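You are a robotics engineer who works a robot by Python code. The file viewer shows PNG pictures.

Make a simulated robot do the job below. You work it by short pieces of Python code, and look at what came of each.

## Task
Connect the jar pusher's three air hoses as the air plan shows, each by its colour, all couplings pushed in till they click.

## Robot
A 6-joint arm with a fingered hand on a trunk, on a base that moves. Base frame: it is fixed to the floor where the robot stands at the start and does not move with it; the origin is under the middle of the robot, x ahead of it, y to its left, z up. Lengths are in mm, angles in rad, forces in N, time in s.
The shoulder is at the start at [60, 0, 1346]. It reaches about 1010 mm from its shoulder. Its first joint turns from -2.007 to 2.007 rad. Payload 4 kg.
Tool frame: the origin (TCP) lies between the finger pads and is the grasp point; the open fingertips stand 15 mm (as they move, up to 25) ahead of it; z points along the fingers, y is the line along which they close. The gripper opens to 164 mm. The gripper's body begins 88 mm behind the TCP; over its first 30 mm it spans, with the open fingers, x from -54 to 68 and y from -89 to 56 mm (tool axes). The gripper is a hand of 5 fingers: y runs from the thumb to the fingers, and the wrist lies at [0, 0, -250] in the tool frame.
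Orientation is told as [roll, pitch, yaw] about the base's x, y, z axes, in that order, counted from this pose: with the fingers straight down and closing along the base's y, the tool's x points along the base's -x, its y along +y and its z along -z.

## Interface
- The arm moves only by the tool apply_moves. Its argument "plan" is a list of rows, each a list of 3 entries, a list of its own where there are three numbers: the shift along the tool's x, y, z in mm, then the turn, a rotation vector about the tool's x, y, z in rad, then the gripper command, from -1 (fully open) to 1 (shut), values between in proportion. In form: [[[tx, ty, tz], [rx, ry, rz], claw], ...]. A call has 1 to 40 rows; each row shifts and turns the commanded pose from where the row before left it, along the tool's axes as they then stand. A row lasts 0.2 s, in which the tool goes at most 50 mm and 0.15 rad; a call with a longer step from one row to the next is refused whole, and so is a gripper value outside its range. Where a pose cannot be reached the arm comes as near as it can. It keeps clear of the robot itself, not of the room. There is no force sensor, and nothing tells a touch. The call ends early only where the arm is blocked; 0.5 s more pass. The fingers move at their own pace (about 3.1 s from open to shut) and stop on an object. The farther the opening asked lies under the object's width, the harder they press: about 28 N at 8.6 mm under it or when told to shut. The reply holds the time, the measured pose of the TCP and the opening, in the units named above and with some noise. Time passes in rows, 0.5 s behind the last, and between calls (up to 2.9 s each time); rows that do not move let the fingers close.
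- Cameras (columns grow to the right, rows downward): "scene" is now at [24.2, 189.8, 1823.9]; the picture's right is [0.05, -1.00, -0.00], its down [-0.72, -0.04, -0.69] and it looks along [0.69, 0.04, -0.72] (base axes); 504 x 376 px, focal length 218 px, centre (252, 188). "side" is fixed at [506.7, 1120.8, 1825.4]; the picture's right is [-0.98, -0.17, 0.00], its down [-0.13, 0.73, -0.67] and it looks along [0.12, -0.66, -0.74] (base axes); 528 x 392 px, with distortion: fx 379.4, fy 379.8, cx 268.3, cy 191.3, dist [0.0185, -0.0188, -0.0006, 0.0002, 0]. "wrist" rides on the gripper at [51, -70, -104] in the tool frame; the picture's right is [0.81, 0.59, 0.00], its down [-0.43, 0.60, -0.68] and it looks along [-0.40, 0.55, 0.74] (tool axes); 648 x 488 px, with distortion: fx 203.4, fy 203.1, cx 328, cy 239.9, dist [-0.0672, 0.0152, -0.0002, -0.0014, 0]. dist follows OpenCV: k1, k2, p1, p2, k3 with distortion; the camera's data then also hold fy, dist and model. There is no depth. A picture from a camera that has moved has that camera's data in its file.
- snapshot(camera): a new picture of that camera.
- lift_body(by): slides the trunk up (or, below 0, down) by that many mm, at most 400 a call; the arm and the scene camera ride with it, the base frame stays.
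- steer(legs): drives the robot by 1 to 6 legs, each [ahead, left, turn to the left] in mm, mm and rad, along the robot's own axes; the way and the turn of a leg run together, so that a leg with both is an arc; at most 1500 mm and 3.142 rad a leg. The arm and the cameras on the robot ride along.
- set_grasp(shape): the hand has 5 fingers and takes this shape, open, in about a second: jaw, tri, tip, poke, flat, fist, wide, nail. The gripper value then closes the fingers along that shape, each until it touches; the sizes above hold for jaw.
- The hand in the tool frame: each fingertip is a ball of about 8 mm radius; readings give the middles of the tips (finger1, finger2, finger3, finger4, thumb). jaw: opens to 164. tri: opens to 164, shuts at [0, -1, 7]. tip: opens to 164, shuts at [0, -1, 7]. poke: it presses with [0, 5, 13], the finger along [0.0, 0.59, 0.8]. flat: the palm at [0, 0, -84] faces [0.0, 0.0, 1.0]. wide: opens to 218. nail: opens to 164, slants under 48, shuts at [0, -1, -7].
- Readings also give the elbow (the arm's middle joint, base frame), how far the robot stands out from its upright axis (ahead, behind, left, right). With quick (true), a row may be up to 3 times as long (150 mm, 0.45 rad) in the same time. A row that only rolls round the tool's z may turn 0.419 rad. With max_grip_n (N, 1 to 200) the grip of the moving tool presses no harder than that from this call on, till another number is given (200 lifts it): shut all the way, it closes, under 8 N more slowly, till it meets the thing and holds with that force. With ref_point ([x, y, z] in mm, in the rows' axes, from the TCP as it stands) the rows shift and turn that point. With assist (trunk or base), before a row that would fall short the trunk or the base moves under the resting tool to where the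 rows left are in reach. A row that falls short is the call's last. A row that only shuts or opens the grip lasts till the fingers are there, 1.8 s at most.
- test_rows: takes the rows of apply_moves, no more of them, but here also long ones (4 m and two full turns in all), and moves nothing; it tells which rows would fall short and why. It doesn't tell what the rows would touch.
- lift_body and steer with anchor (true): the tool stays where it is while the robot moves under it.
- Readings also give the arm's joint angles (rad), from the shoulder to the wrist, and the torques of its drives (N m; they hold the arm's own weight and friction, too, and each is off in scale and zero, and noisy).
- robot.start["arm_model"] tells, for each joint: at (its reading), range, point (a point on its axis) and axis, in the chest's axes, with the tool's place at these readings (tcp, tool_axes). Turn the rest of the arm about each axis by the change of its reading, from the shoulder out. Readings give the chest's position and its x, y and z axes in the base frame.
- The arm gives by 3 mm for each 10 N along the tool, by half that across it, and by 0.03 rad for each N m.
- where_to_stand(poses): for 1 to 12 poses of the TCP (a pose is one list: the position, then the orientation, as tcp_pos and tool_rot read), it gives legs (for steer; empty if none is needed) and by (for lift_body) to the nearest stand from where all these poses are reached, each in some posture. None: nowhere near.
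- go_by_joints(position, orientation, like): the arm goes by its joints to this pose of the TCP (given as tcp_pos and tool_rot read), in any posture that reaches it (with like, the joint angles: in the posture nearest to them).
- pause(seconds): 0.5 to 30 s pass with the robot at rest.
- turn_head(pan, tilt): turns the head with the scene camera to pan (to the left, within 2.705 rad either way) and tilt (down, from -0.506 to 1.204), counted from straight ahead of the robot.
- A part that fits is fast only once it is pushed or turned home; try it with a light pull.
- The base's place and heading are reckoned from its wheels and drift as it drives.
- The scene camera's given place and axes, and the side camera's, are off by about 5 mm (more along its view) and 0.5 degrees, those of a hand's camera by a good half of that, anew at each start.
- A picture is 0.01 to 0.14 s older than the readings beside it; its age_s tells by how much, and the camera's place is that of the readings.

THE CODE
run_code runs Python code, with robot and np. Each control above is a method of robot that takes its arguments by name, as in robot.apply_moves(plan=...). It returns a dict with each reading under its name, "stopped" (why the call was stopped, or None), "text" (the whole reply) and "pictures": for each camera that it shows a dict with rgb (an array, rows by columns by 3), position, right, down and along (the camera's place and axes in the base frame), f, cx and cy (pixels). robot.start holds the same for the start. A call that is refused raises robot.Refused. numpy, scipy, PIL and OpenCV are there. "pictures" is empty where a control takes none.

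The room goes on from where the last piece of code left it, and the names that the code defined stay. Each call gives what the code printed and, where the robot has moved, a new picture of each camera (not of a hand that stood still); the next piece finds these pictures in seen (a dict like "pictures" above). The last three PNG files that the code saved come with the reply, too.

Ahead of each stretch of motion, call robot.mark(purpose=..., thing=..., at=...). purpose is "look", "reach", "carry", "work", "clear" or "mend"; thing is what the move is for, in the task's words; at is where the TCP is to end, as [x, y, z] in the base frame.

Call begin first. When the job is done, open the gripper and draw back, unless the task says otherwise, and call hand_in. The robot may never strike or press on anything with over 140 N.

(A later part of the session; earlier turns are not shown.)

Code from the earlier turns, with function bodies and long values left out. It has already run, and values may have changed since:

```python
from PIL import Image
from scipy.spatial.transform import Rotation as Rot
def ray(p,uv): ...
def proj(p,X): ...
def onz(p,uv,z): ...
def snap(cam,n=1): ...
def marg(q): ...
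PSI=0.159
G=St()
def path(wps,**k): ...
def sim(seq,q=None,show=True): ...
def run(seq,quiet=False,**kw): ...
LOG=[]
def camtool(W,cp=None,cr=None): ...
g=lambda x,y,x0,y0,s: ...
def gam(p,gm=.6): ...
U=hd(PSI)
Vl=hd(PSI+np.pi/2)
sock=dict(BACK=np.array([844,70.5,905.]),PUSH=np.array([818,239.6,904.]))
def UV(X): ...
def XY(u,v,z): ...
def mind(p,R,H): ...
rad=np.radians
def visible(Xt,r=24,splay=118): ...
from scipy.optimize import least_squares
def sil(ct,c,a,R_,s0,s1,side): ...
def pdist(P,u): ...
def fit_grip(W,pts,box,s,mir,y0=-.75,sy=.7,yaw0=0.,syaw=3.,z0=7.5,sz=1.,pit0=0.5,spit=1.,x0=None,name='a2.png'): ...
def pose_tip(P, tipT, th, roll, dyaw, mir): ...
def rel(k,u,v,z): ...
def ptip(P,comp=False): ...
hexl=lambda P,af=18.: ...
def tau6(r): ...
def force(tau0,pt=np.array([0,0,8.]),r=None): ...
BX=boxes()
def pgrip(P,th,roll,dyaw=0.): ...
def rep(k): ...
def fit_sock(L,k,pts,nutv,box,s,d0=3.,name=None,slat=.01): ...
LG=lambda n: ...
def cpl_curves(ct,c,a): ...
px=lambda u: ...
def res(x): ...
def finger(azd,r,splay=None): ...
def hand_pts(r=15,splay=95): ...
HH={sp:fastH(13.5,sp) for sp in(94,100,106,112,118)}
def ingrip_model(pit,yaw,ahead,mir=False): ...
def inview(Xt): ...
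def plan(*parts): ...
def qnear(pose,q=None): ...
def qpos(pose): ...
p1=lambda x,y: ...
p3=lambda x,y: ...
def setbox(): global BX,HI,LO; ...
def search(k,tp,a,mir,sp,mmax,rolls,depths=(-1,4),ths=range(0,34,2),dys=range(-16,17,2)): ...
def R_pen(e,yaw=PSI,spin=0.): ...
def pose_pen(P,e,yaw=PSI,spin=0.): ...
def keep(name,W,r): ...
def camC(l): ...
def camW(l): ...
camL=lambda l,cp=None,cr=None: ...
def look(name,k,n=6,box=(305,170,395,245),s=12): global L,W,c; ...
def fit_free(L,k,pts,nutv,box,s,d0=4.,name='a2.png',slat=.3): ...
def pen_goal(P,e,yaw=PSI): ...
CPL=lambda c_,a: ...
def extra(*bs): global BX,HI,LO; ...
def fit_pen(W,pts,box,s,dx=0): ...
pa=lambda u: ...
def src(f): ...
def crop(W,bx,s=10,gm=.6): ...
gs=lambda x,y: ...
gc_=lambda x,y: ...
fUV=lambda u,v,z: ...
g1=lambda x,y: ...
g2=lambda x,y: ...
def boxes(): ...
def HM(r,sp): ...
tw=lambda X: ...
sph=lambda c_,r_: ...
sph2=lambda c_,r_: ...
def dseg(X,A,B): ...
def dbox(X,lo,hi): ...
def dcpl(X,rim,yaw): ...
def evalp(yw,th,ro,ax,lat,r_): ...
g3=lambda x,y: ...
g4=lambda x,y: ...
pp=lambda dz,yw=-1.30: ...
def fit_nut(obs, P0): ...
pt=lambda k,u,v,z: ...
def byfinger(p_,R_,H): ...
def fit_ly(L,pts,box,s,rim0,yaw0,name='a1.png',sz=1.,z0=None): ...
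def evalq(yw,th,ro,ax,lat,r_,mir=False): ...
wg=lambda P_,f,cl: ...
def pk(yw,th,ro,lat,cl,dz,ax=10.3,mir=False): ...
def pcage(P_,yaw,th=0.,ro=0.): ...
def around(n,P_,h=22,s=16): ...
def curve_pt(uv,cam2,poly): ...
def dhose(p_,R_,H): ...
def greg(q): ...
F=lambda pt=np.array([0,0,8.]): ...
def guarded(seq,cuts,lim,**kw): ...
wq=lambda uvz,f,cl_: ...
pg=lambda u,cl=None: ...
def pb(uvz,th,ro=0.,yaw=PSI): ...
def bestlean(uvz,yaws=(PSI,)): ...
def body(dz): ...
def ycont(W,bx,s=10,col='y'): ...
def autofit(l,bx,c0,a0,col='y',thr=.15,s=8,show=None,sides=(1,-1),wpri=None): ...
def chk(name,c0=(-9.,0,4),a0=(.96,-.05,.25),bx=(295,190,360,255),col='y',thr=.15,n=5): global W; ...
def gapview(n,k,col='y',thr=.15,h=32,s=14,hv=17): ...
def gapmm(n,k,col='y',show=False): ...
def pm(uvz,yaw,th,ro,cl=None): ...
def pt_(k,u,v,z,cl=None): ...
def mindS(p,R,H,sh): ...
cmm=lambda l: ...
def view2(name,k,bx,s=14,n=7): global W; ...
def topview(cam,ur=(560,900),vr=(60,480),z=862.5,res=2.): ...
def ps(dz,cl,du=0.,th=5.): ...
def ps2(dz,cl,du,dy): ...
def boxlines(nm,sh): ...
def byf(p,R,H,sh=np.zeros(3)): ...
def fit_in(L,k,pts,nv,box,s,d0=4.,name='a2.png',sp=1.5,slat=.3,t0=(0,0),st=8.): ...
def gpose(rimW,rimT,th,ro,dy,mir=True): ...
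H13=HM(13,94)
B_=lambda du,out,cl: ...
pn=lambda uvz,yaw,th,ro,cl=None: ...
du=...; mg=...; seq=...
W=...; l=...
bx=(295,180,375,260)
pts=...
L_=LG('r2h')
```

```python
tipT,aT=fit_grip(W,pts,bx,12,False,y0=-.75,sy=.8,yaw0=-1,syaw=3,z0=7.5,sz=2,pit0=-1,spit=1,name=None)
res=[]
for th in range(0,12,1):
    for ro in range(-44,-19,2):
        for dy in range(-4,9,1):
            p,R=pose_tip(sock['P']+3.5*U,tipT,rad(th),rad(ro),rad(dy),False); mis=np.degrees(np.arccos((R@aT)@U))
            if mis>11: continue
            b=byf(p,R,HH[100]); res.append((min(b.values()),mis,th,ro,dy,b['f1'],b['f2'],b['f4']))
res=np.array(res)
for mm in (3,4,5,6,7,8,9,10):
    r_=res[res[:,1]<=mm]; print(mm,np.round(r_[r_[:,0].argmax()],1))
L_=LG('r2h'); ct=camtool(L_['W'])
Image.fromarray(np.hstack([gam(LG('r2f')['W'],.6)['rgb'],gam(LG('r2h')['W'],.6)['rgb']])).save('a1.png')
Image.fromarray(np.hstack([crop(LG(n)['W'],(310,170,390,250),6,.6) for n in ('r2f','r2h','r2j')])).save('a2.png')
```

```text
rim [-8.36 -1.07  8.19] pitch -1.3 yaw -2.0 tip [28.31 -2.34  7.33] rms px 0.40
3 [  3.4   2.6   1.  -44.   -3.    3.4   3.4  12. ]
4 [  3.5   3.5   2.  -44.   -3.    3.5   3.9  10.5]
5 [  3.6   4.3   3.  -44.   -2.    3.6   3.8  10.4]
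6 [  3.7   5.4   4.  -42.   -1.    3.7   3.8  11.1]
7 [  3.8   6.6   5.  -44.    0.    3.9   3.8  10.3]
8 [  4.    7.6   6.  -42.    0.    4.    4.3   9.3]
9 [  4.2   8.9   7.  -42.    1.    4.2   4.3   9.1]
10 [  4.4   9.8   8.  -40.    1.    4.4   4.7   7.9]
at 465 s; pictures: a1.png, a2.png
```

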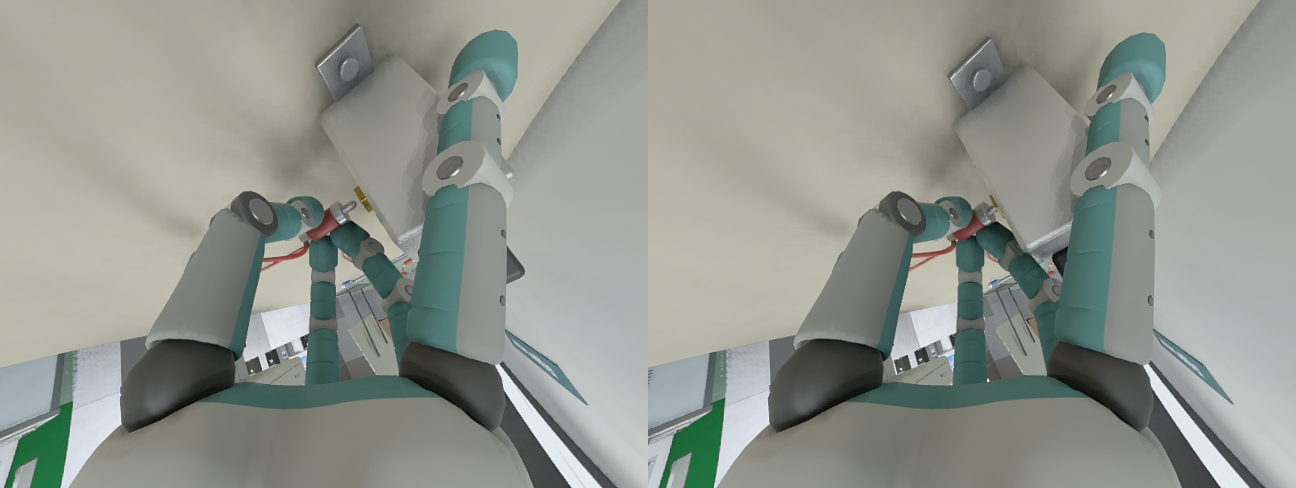

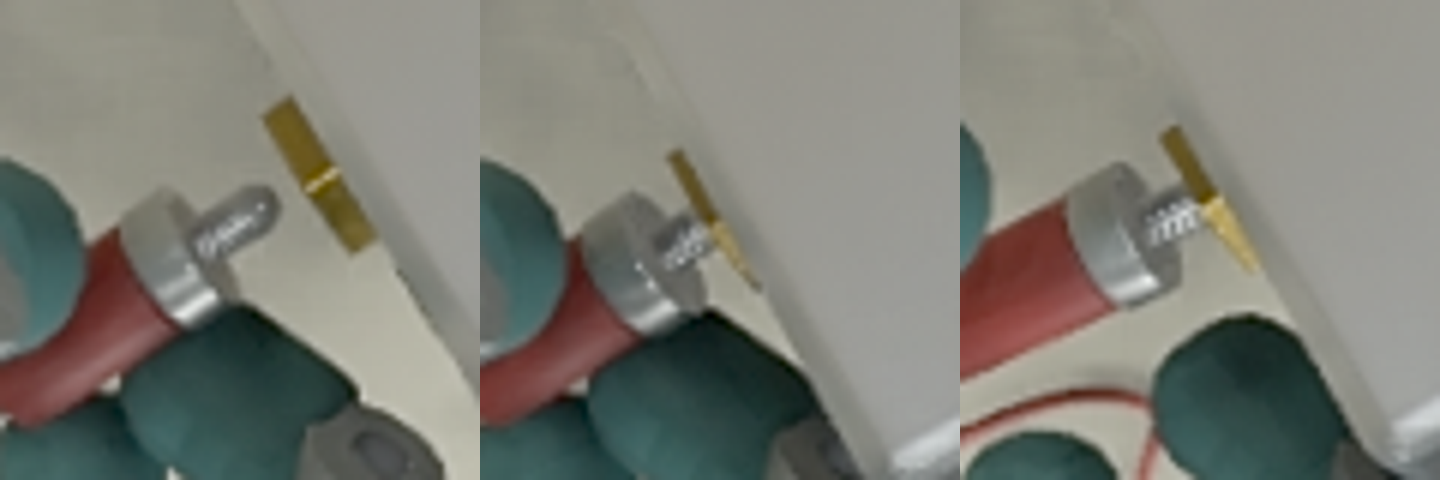

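```python
sockP_old=sock['P'].copy()
for th,ro,dy in [(1,-44,-3),(2,-42,-2),(3,-40,-1),(4,-38,0),(4,-40,0),(4,-36,1),(5,-34,2),(4,-42,-1)]:
    o=[]
    for d in (-10,-5,-1,2,4.5):
        p,R=pose_tip(sock['P']+d*U,tipT,rad(th),rad(ro),rad(dy),False); b=byf(p,R,HH[100]); o.append((round(float(b['f1']),1),round(float(b['f2']),1)))
    q=qnear((p,R)); print(th,ro,dy,'mis %.1f'%np.degrees(np.arccos((R@aT)@U)),np.degrees(UV(R@aT)[1:]),o,'f4 %.0f'%b['f4'],mind(p,R,HH[100]),np.round(q,2))
for n in ('r2f','r2g','r2h','r2i','r2j'):
    L_=LG(n); print(n,byf(L_['pc'],L_['Rc'],HH[100]),L_['tips'][:2].tolist())
Image.fromarray(crop(LG('r2f')['W'],(290,10,560,290),5,.6)).save('a1.png')
```

```text
1 -44 -3 mis 2.6 [0.89 2.39] [(-8.1, 16.2), (-3.8, 11.4), (-0.3, 7.6), (2.2, 4.8), (4.2, 2.4)] f4 12 (np.float64(2.3979191942890896), 'f2/valve') [-0.95  1.07  1.23 -0.53  1.45  2.64]
2 -42 -2 mis 3.3 [2.22 2.49] [(-7.7, 16.2), (-3.5, 11.4), (-0.2, 7.6), (2.3, 4.8), (4.4, 2.4)] f4 13 (np.float64(2.379464928246323), 'f2/valve') [-0.95  1.03  1.28 -0.53  1.4   2.63]
3 -40 -1 mis 4.4 [3.54 2.69] [(-7.2, 16.2), (-3.2, 11.4), (-0.0, 7.6), (2.4, 4.8), (4.4, 2.3)] f4 13 (np.float64(2.341290718714019), 'f2/valve') [-0.94  1.    1.32 -0.53  1.35  2.61]
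4 -38 0 mis 5.7 [4.84 2.98] [(-6.7, 16.2), (-2.8, 11.3), (0.3, 7.5), (2.6, 4.6), (4.6, 2.3)] f4 14 (np.float64(2.2510102450205416), 'f2/sol') [-0.94  0.97  1.37 -0.53  1.3   2.6 ]
4 -40 0 mis 5.7 [4.95 2.81] [(-6.8, 16.2), (-2.9, 11.4), (0.2, 7.6), (2.6, 4.8), (4.6, 2.3)] f4 13 (np.float64(2.3246419473023447), 'f2/valve') [-0.95  0.99  1.34 -0.54  1.33  2.61]
4 -36 1 mis 6.1 [5.54 2.56] [(-6.3, 15.3), (-2.6, 10.3), (0.5, 6.3), (2.7, 3.4), (4.6, 0.9)] f4 16 (np.float64(0.9146829433936077), 'f2/sol') [-0.93  0.95  1.4  -0.51  1.26  2.58]
5 -34 2 mis 7.5 [6.83 3.01] [(-4.8, 15.4), (-2.0, 10.4), (0.9, 6.4), (3.1, 3.4), (4.9, 0.9)] f4 16 (np.float64(0.8615394451926477), 'f2/sol') [-0.93  0.92  1.44 -0.52  1.21  2.57]
4 -42 -1 mis 5.4 [4.3 3.3] [(-7.2, 16.8), (-3.2, 11.9), (0.1, 8.1), (2.5, 5.3), (4.5, 2.8)] f4 11 (np.float64(2.839670876845995), 'f2/valve') [-0.96  1.02  1.31 -0.55  1.37  2.63]
r2f {'f1': np.float64(-1.3217838634424988), 'f2': np.float64(10.170347511807808), 'f3': np.float64(27.091776369871177), 'f4': np.float64(12.046853864865056), 'th': np.float64(26.76486008224299)} [[98.4, -32.9, 0.8], [7.5, 10.0, 4.8]]
r2g {'f1': np.float64(3.6770460900583224), 'f2': np.float64(4.339680700611893), 'f3': np.float64(28.014643457116648), 'f4': np.float64(14.042438961487733), 'th': np.float64(21.006055392938833)} [[98.4, -32.6, 0.9], [7.9, 9.6, 5.8]]
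r2h {'f1': np.float64(5.681858040180996), 'f2': np.float64(0.5396807006118252), 'f3': np.float64(25.520368133441366), 'f4': np.float64(13.742438961487778), 'th': np.float64(17.20605539293865)} [[98.4, -32.6, 0.9], [6.0, 10.1, 5.2]]
r2i {'f1': np.float64(3.8287030015582424), 'f2': np.float64(4.739680700611871), 'f3': np.float64(28.629439746537834), 'f4': np.float64(14.342438961487687), 'th': np.float64(21.406055392938697)} [[98.4, -32.6, 0.9], [6.9, 10.1, 5.0]]
r2j {'f1': np.float64(3.8287030015582424), 'f2': np.float64(4.739680700611871), 'f3': np.float64(28.629439746537834), 'f4': np.float64(14.342438961487687), 'th': np.float64(21.406055392938697)} [[110.6, -36.2, -9.0], [12.5, 19.1, 5.7]]
at 465 s; pictures: a1.png
```

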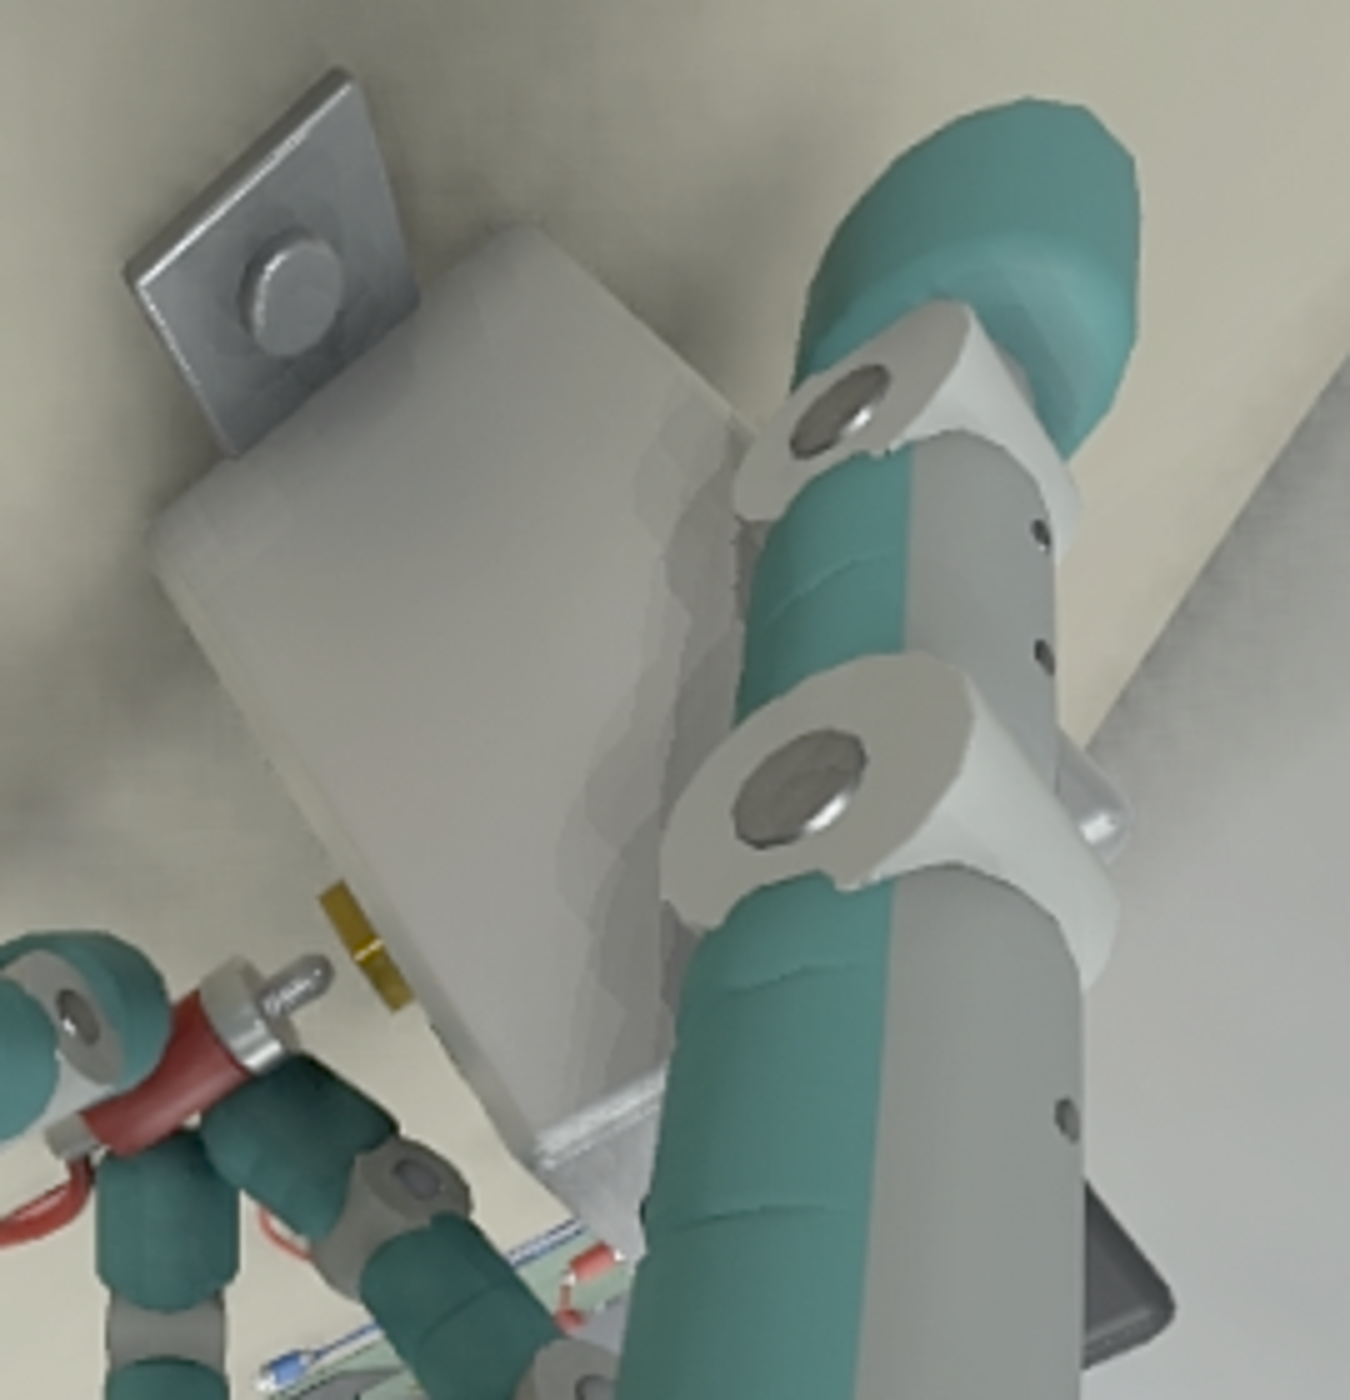

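```python
sock['P']=fUV(843.0,404.4,901.0)
ORI=(rad(3),rad(-39),rad(-1))
seq=path([pt_('P',-24,20,2),pt_('P',-6,7,0)],v=12,w=.06,ramp=2)
print([round(float(mindS(p,R,HH[100],-np.array([1,2,2.]))[0]),1) for p,R,c in seq]); Q=sim(seq)
if min(mindS(p,R,HH[100],-np.array([1,2,2.]))[0] for p,R,c in seq)>1:
    run(seq); view2('b1h','P',(320,170,390,240),14)
    Image.fromarray(crop(W,(290,10,560,290),5,.6)).save('a3.png')
```

```text
[23.3, 21.8, 12.6, 5.0, 2.4, 3.8, 0.9, 1.3]
rows 8 end q [-0.96  0.98  1.35 -0.51  1.33  2.63] min margins [0.93 1.12 0.98 2.35 0.08 0.32] max step [0.02 0.04 0.06 0.01 0.06 0.01]
at 465 s; pictures: none, as the robot has not moved
```

```python
seq=path([pt_('P',-24,25,2),pt_('P',-6,9,0)],v=12,w=.06,ramp=2)
cl=[round(float(mindS(p,R,HH[100],-np.array([1,2,2.]))[0]),1) for p,R,c in seq]; print(cl); Q=sim(seq)
if min(cl)>2:
    run(seq); view2('b1h','P',(320,170,390,240),14)
    Image.fromarray(crop(W,(290,10,560,290),5,.6)).save('a3.png')
```

```text
[23.2, 21.2, 11.4, 1.8, -2.0, 4.3, 3.1, 2.6]
rows 8 end q [-0.96  0.98  1.35 -0.51  1.33  2.63] min margins [0.93 1.12 0.98 2.35 0.07 0.32] max step [0.02 0.05 0.07 0.01 0.07 0.01]
at 465 s; pictures: none, as the robot has not moved
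```

```python
for p,R,c in seq: print(UV(p),mindS(p,R,HH[100],-np.array([1,2,2.])),UV(p+R@np.array([56,-77,-113.])))
cam=camL(LG('r2h')); print(UV(LG('r2h')['pc']+LG('r2h')['Rc']@np.array([56,-77,-113.])))
```

```text
[759.11 444.46 914.79] (np.float64(23.231702684390257), 'f4/table') [803.69 568.96 980.72]
[763.86 443.1  913.43] (np.float64(21.244136042112622), 'cam/gauge') [809.85 569.46 974.69]
[772.78 439.75 911.52] (np.float64(11.397922823185954), 'cam/reg') [820.84 568.58 965.63]
[782.66 435.37 909.84] (np.float64(1.8106020718849578), 'cam/reg') [832.64 566.16 957.06]
[792.31 430.44 908.42] (np.float64(-1.9666324319891366), 'cam/reg') [843.66 562.42 950.62]
[800.55 423.32 907.47] (np.float64(4.298609762536444), 'cam/reg') [851.9  555.3  949.66]
[805.71 418.19 906.95] (np.float64(3.1362965890190058), 'f1/valve') [857.06 550.16 949.14]
[808.31 415.64 906.7 ] (np.float64(2.6017426351155226), 'f1/valve') [859.65 547.61 948.89]
[866.92 535.19 967.77]
at 465 s; pictures: none, as the robot has not moved
```

```python
sh=-np.array([1,2,2.])
for ro in (-32,-36,-39):
    print('roll',ro)
    for d in (-45,-35,-25,-18,-12,-6,-3):
        print(d,[int(round(mindS(*pose_tip(rel('P',d,v,0),tipT,rad(3),rad(ro),rad(-1),False),HH[100],sh)[0])) for v in range(4,32,3)])
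```

```text
roll -32
-45 [-5, -2, 1, 4, 7, 10, 13, 16, 15, 14]
-35 [-5, -2, 1, 4, 7, 10, 12, 10, 7, 5]
-25 [-5, -2, 1, 4, 7, 10, 7, 4, 2, -1]
-18 [-5, -2, 1, 4, 7, 9, 6, 3, 0, -3]
-12 [-4, -1, 1, 4, 7, 9, 6, 3, 0, -3]
-6 [0, 2, 4, 7, 9, 9, 6, 3, 0, -3]
-3 [2, 4, 6, 8, 8, 8, 6, 3, 0, -3]
roll -36
-45 [-5, -2, 1, 4, 7, 10, 13, 15, 13, 12]
-35 [-5, -2, 1, 4, 7, 10, 9, 7, 5, 3]
-25 [-5, -2, 1, 4, 7, 6, 3, 1, -2, -5]
-18 [-5, -2, 1, 4, 7, 5, 2, -1, -4, -7]
-12 [-5, -2, 1, 4, 7, 5, 2, -1, -4, -7]
-6 [0, 2, 4, 6, 8, 5, 2, -1, -4, -7]
-3 [2, 4, 6, 8, 8, 5, 2, -1, -4, -7]
roll -39
-45 [-6, -3, 0, 3, 6, 9, 12, 13, 12, 11]
-35 [-6, -3, 0, 3, 6, 9, 7, 5, 3, 2]
-25 [-6, -3, 0, 3, 6, 4, 1, -2, -4, -7]
-18 [-6, -3, 0, 3, 5, 2, -1, -4, -7, -10]
-12 [-5, -2, 1, 3, 5, 2, -1, -4, -7, -10]
-6 [0, 1, 3, 6, 5, 2, -1, -4, -7, -10]
-3 [2, 4, 6, 8, 5, 2, -1, -4, -7, -10]
at 465 s; pictures: none, as the robot has not moved
```

```python
pp=lambda d,v,z,ro:(*pose_tip(rel('P',d,v,z),tipT,rad(3),rad(ro),rad(-1),False),G.claw)
seq=path([pp(-36,20,2,-31),pp(-15,16.5,1,-35),pp(-5,10,0,-39)],v=12,w=.06,ramp=2)
cl=[round(float(mindS(p,R,HH[100],sh)[0]),1) for p,R,c in seq]; print(cl); Q=sim(seq)
if min(cl)>3:
    run(seq); view2('b1h','P',(320,170,390,240),14)
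    Image.fromarray(crop(W,(290,10,560,290),5,.6)).save('a3.png')
```

```text
[23.3, 21.9, 16.0, 10.9, 8.9, 6.5, 4.8, 4.0]
rows 8 end q [-0.96  0.99  1.34 -0.51  1.33  2.63] min margins [0.93 1.12 0.98 2.35 0.08 0.32] max step [0.02 0.04 0.06 0.02 0.05 0.02]
t 470.5 p [735.  541.9 909.8] err [1.9 2.4 3.1] rot err mrad [-1.5  1.4 -3.9] open 18.6
 tips [[95.6, -30.9, 1.5], [8.2, 12.0, 5.2], [-6.9, 12.8, 5.3], [-88.7, -29.6, 4.9], [0.3, -13.0, 3.8]]
 q [-0.962, 0.991, 0.0, 1.326, -0.506, 1.346, 2.623] tau [0.86, -27.74, 1.25, -6.2, -0.5, 0.51, -0.23]
F [ 0.23 -0.14 -0.17] tip cmd [-5. 10.  0.]
at 473 s; pictures: scene, wrist, side, a1.png, a2.png, a3.png
```

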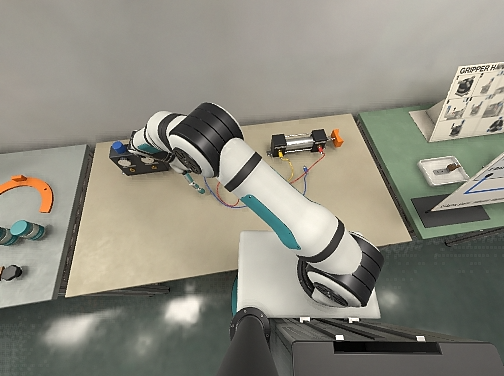

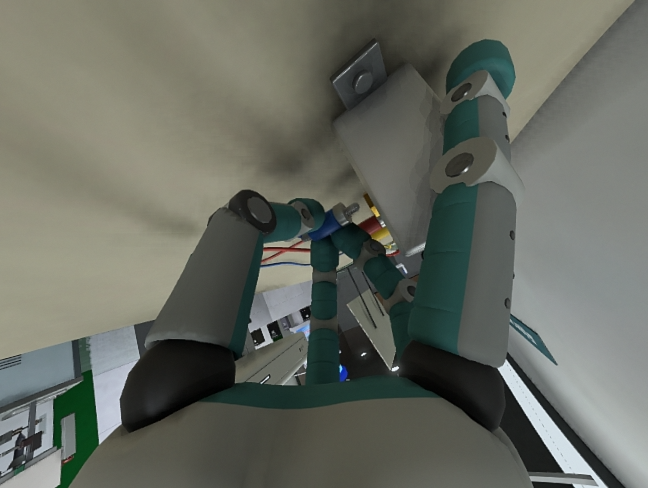

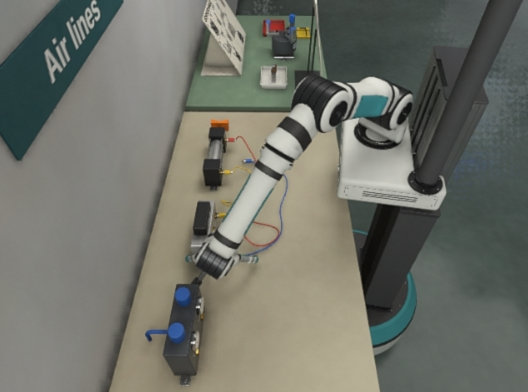

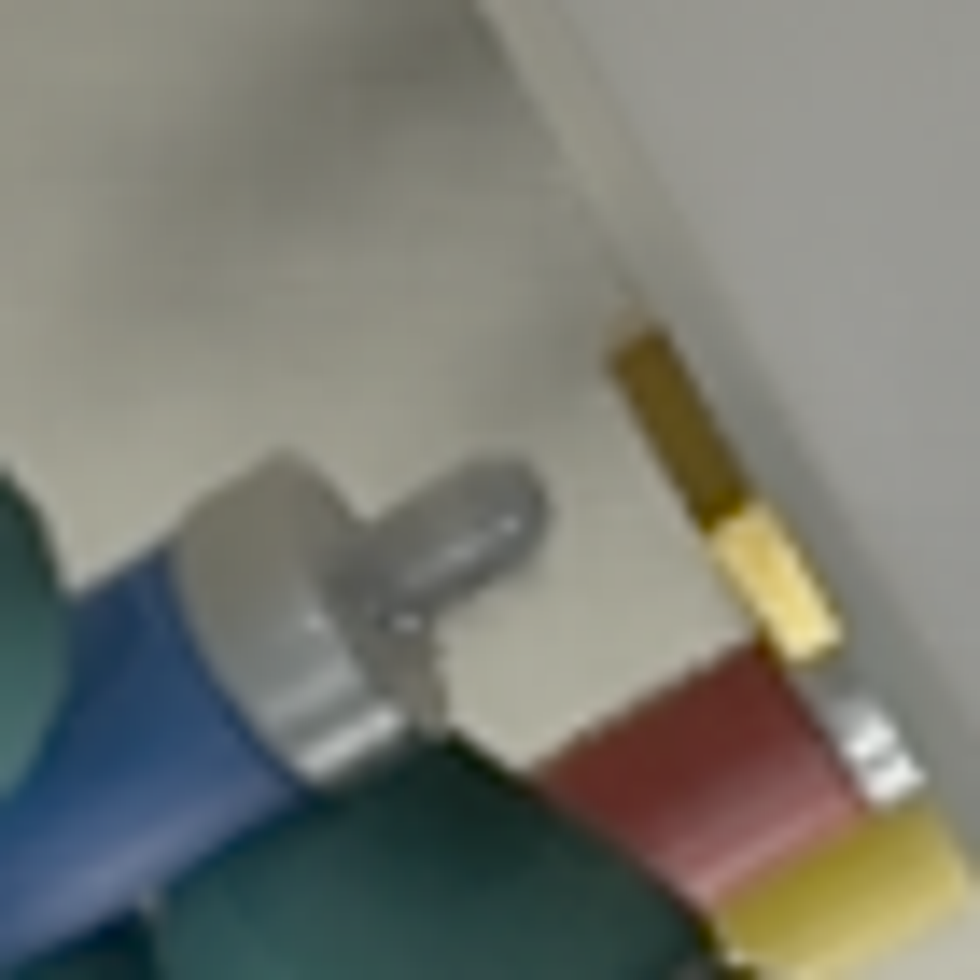

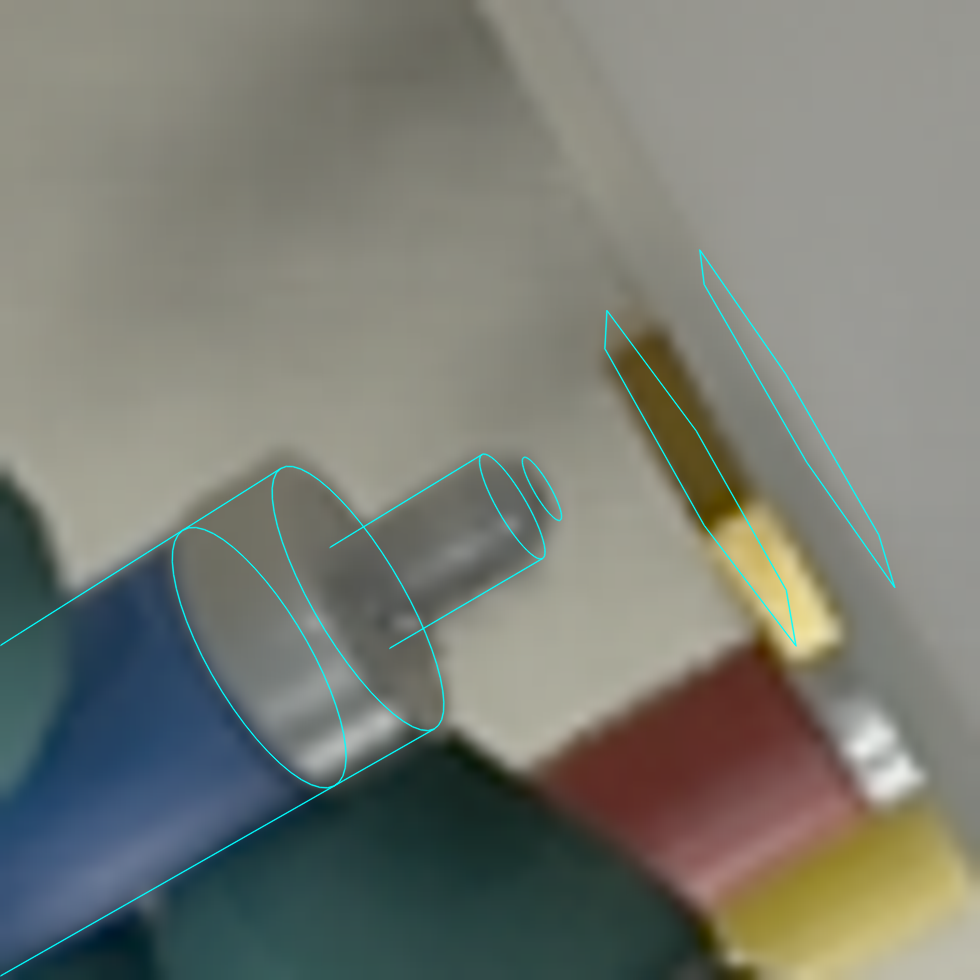

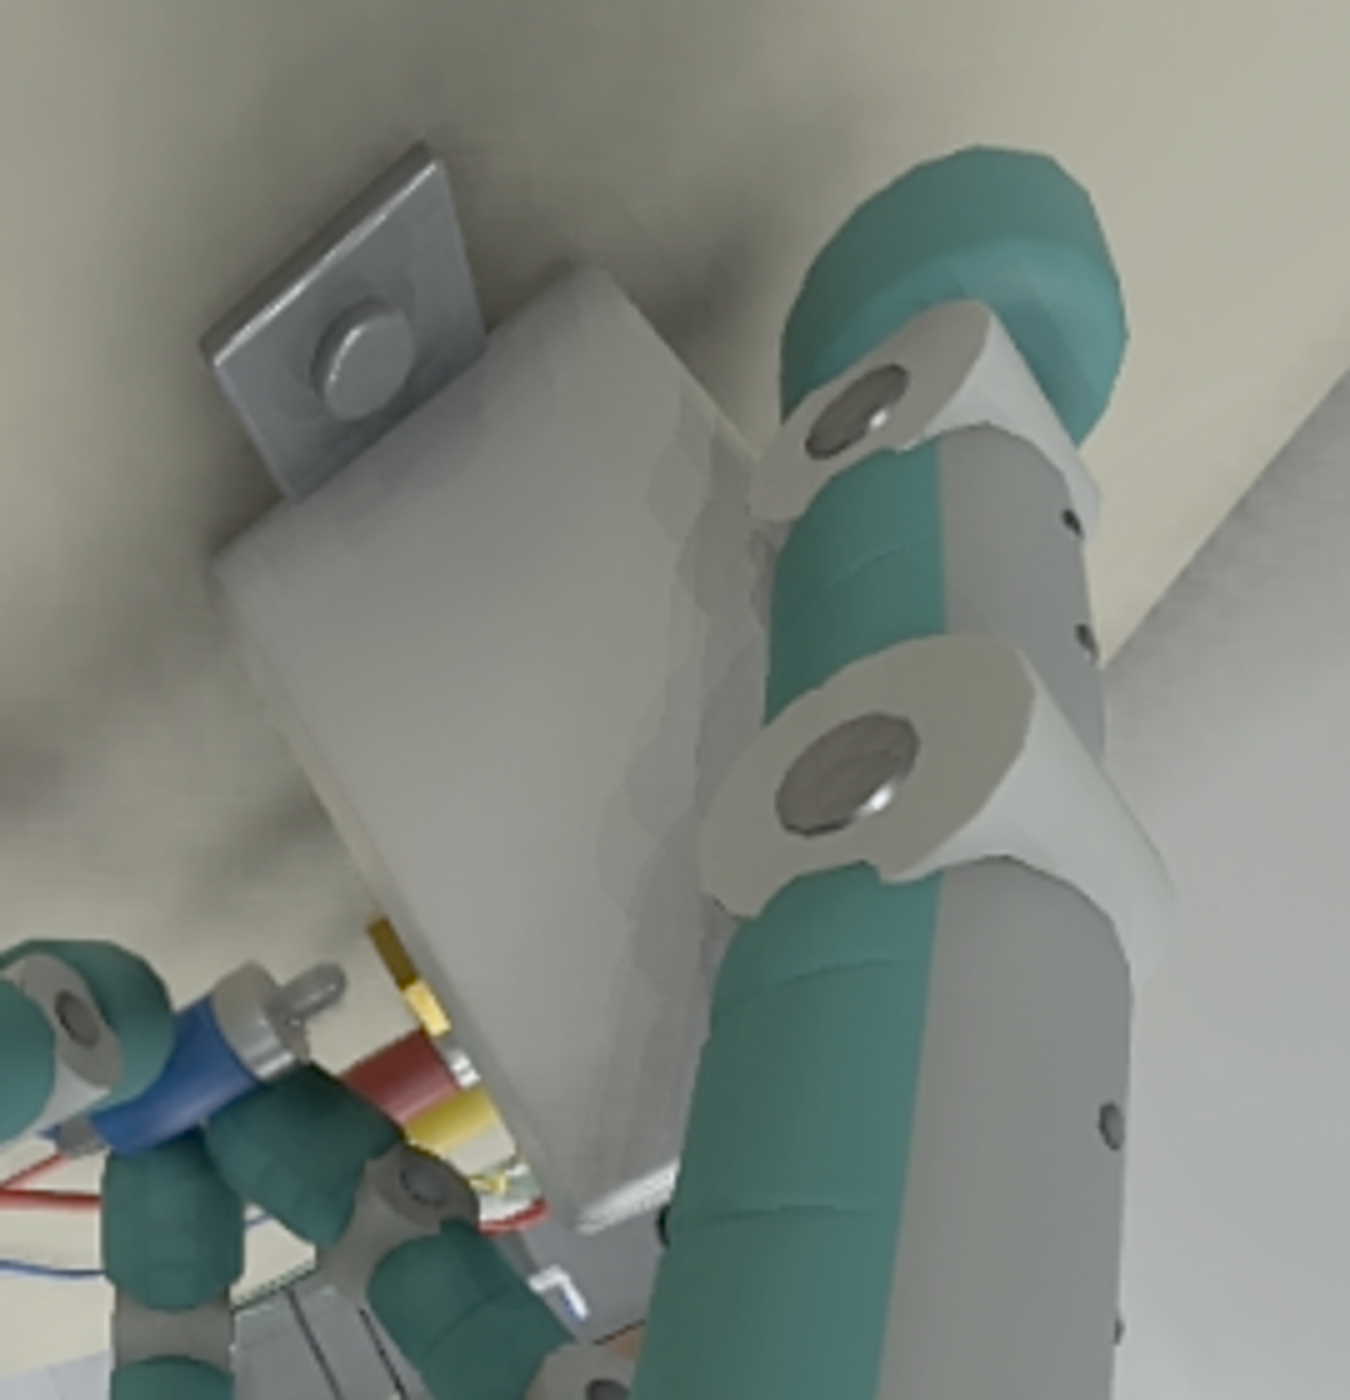

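```python
cA=camL(LG('r2f')); cB=camL(LG('b1h'))
gA=lambda p:np.array(g(*p,290,10,5))
ft=[((137,287),(215,362),'z',864),((352,83),(437,163),'z',864),((297,300),(368,365),'z',867),((235,458),(292,503),'v',434.7),((420,298),(487,345),'v',434.7),((535,1158),(580,1228),'v',434),((318,900),(367,928),'v',404.+6.2),((357,957),(405,992),'v',406.2+9),((395,1010),(435,1037),'v',406.2+4.6)]
def onv(c,p,v):
    o,d=ray(c,p); return o+d*(v-o@Vl)/(d@Vl)
X3=np.array([onz(cA,gA(a),val) if k=='z' else onv(cA,gA(a),val) for a,b,k,val in ft]); print(np.round(UV(X3),1))
obs=np.array([gA(b) for a,b,k,v in ft])
f=least_squares(lambda x:(proj(cB,X3+x)-obs).ravel(),np.zeros(3)); print('shift',UV(f.x),np.round(f.fun,1))
def res(x):
    c0=cB['position']; return (proj(cB,(X3+x[:3]-c0)@Rot.from_rotvec(x[3:]).as_matrix().T+c0)-obs).ravel().tolist()+list(x[3:]/.004*.4)
f2=least_squares(res,np.zeros(6)); c0=cB['position']; Pn=(sockP_old+f2.x[:3]-c0)@Rot.from_rotvec(f2.x[3:]).as_matrix().T+c0; print('with rot',UV(Pn),f2.x[3:],np.round(f2.fun,1))
print('P from shift',UV(sockP_old+f.x))
# red tip in its own pictures
Lr=LG('r2f'); Image.fromarray(np.hstack([crop(LG(n)['W'],(295,180,375,260),9,.6) for n in ('r2f','r2g')])).save('a1.png')
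Image.fromarray(crop(W,(295,180,375,260),12,.6)).save('a2.png')
Sd=snap('side',4); Image.fromarray(crop(Sd,(190,110,320,280),7,.7)).save('a3.png')
```

```text
[[861.9 458.  864. ]
 [883.9 458.  864. ]
 [872.9 449.  867. ]
 [862.3 434.7 860.2]
 [885.4 434.7 860. ]
 [850.  434.  940.4]
 [843.1 410.2 896.1]
 [844.1 415.2 907.6]
 [844.3 410.8 913.5]]
shift [-0.92  0.65 -0.15] [ 0.1  0.2  0.7  0.2  0.7  0.9  0.3 -1.1 -0.4 -0.9 -0.5 -0.4 -1.  -0.1 -0.5  0.3  0.2  0.9]
with rot [841.99 406.94 902.57] [-0.  0.  0.] [-0.1  0.3  0.3  0.1  0.5  0.9  0.3 -1.  -0.5 -0.9 -0.1 -0.5 -0.8 -0.  -0.2  0.3  0.5  0.9 -0.4  0.2  0.2]
P from shift [841.86 406.89 902.43]
at 478 s; pictures: a1.png, a2.png, a3.png
```

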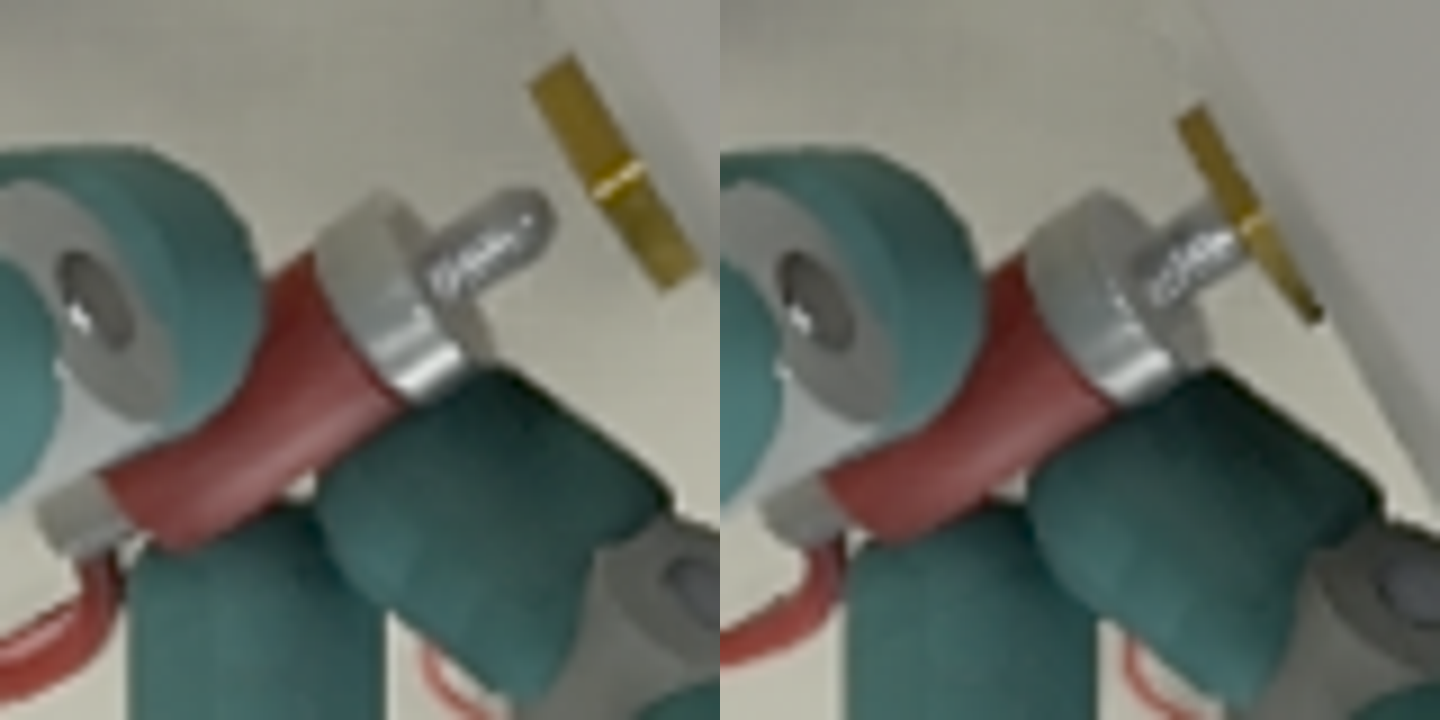

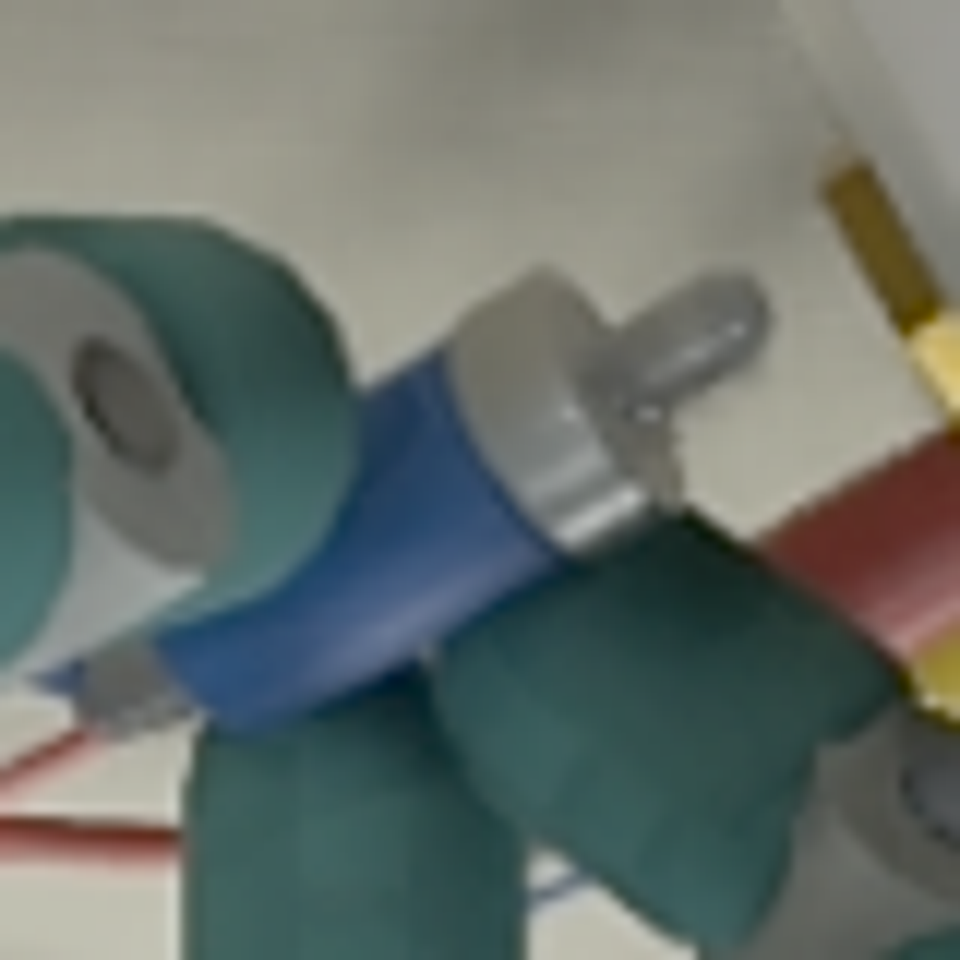

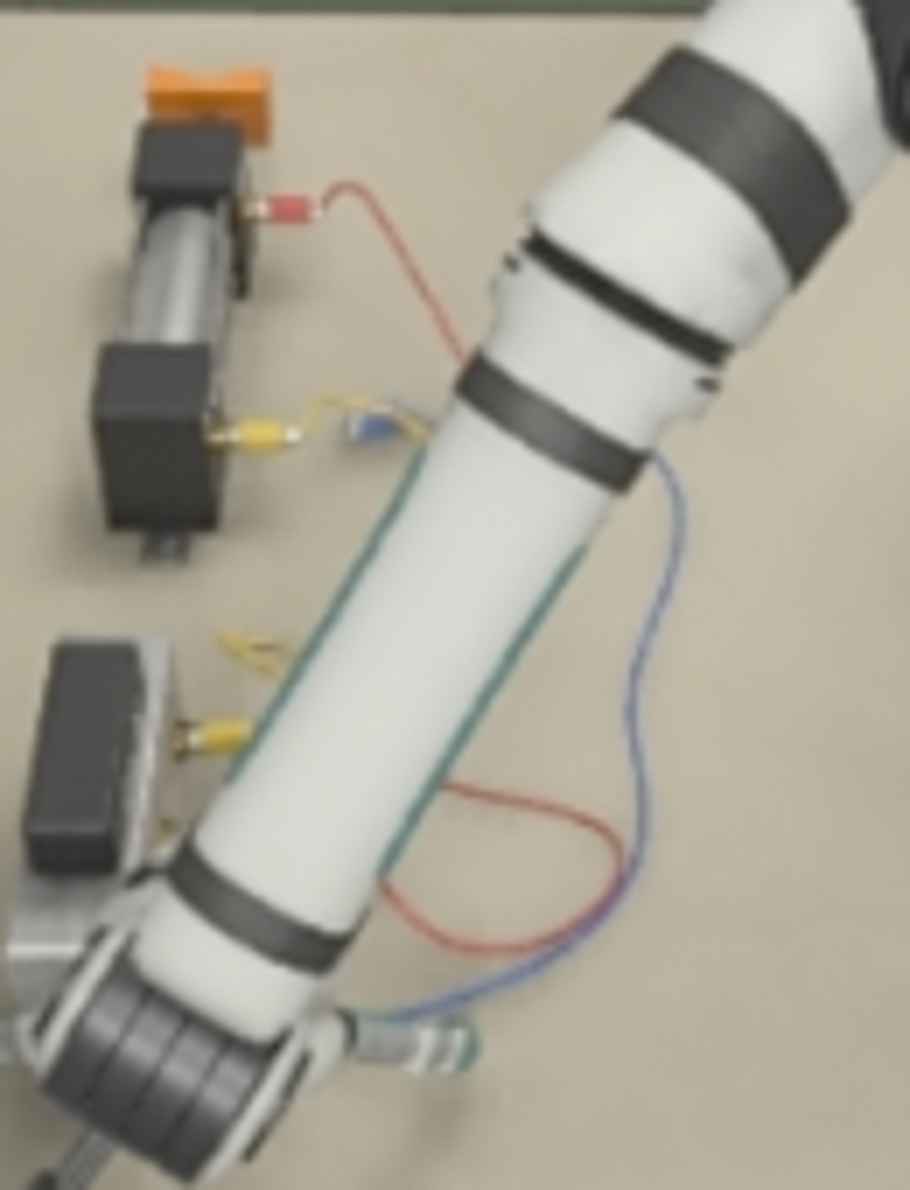

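```python
bx=(295,180,375,260)
ptsR={'s':[(275,278),(312,250),(350,215),(378,193),(205,545),(280,497),(350,447),(410,408),(455,380)],'front':[(320,280),(350,340),(395,393)],'rim':[(102,480),(135,520),(175,548)],'collar':[(395,250),(420,305),(455,360),(420,215)],'n':[(455,218),(505,190),(490,280),(535,250)],'tip':[(548,200),(556,220)]}
tR,aR=fit_grip(LG('r2f')['W'],ptsR,bx,9,False,y0=-.75,sy=.8,yaw0=-1,syaw=3,z0=7.5,sz=2,pit0=1,spit=4,name='a1.png')
for n in('r2f','r2g','r2h','r2i'):
    L_=LG(n); print(n,UV(L_['pc']+L_['Rc']@tR)-UV(sockP_old))
pts={'s':[(365,395),(430,355),(480,305),(535,270),(270,733),(350,686),(440,635),(530,578),(600,540)],'front':[(447,380),(478,455),(530,530)],'rim':[(155,640),(190,695),(235,735)],'collar':[(552,340),(585,420),(632,488),(595,305)],'n':[(640,315),(700,277),(690,400),(740,368)],'tip':[(762,290),(770,315)]}
tipT,aT=fit_grip(W,pts,bx,12,False,y0=-.75,sy=.8,yaw0=-1,syaw=3,z0=7.5,sz=2,pit0=1,spit=4,name='a2.png')
print(UV(G.pc+G.Rc@tipT))
```

```text
rim [-9.5  -0.72  9.2 ] pitch 1.1 yaw -4.0 tip [27.11 -3.3   9.93] rms px 0.44
r2f [-3.01 -1.7  -1.82]
r2g [ 3.18 -0.73  0.17]
r2h [ 6.98 -0.73 -0.13]
r2i [ 2.78 -0.13  0.47]
rim [-8.5  -0.89  8.53] pitch -0.8 yaw -1.9 tip [28.18 -2.1   8.05] rms px 0.39
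[837.9  413.76 900.59]
at 478 s; pictures: a1.png, a2.png
```

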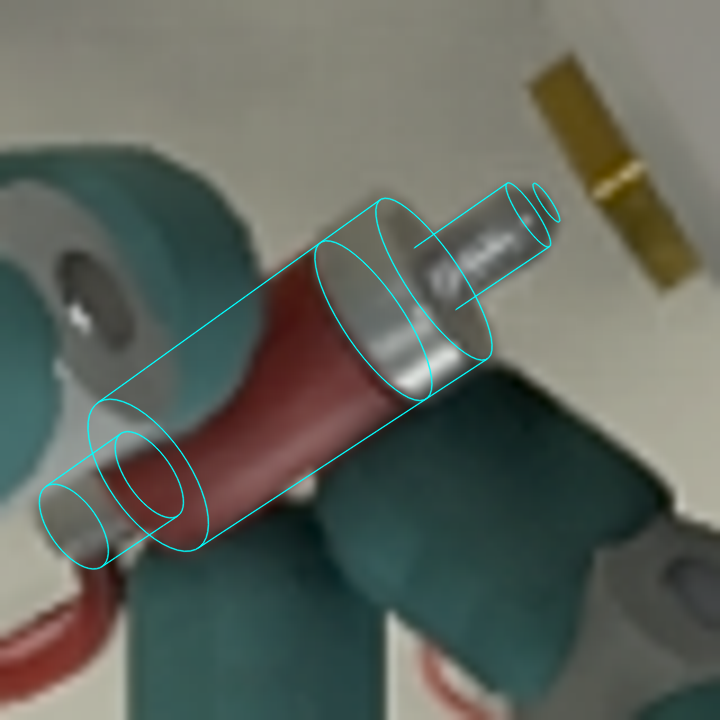

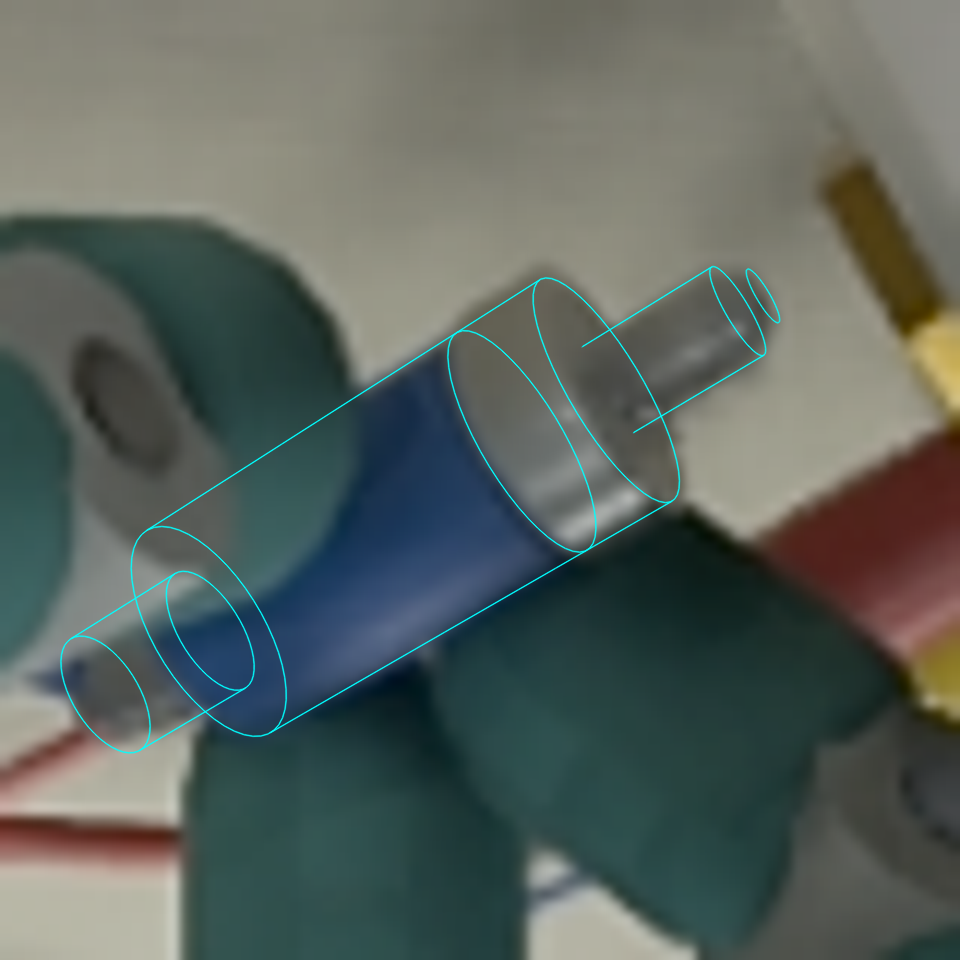

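```python
sock['P']=fUV(841.9,406.4,902.5); setbox()
seq=[pt_('P',-3,4.5,-.8),pt_('P',-1.6,1.8,-.2),pt_('P',-.8,0,0)]
print([ {k:round(float(v),1) for k,v in byf(p,R,HH[100]).items() if k in('f1','f2')} for p,R,c in seq])
run(seq); view2('b1i','P',(320,170,390,240),14)
Image.fromarray(crop(W,(290,10,560,290),5,.6)).save('a3.png')
```

```text
[{'f1': 0.9, 'f2': 10.1}, {'f1': 0.4, 'f2': 8.9}, {'f1': -0.0, 'f2': 8.2}]
t 481.3 p [738.9 535.  910.7] err [1.4 2.2 2.1] rot err mrad [ 1.9  5.1 -3.7] open 19.0
 tips [[95.6, -30.9, 1.5], [6.9, 11.4, 3.9], [-6.9, 12.8, 5.3], [-88.7, -29.6, 4.9], [0.3, -13.0, 3.8]]
 q [-0.951, 0.981, 0.0, 1.344, -0.511, 1.337, 2.618] tau [0.77, -27.65, 1.06, -6.23, -0.54, 0.6, -0.17]
F [ 0.15 -0.23  0.27] tip cmd [-0.8  0.   0. ]
at 483 s; pictures: scene, wrist, side, a1.png, a2.png, a3.png
```

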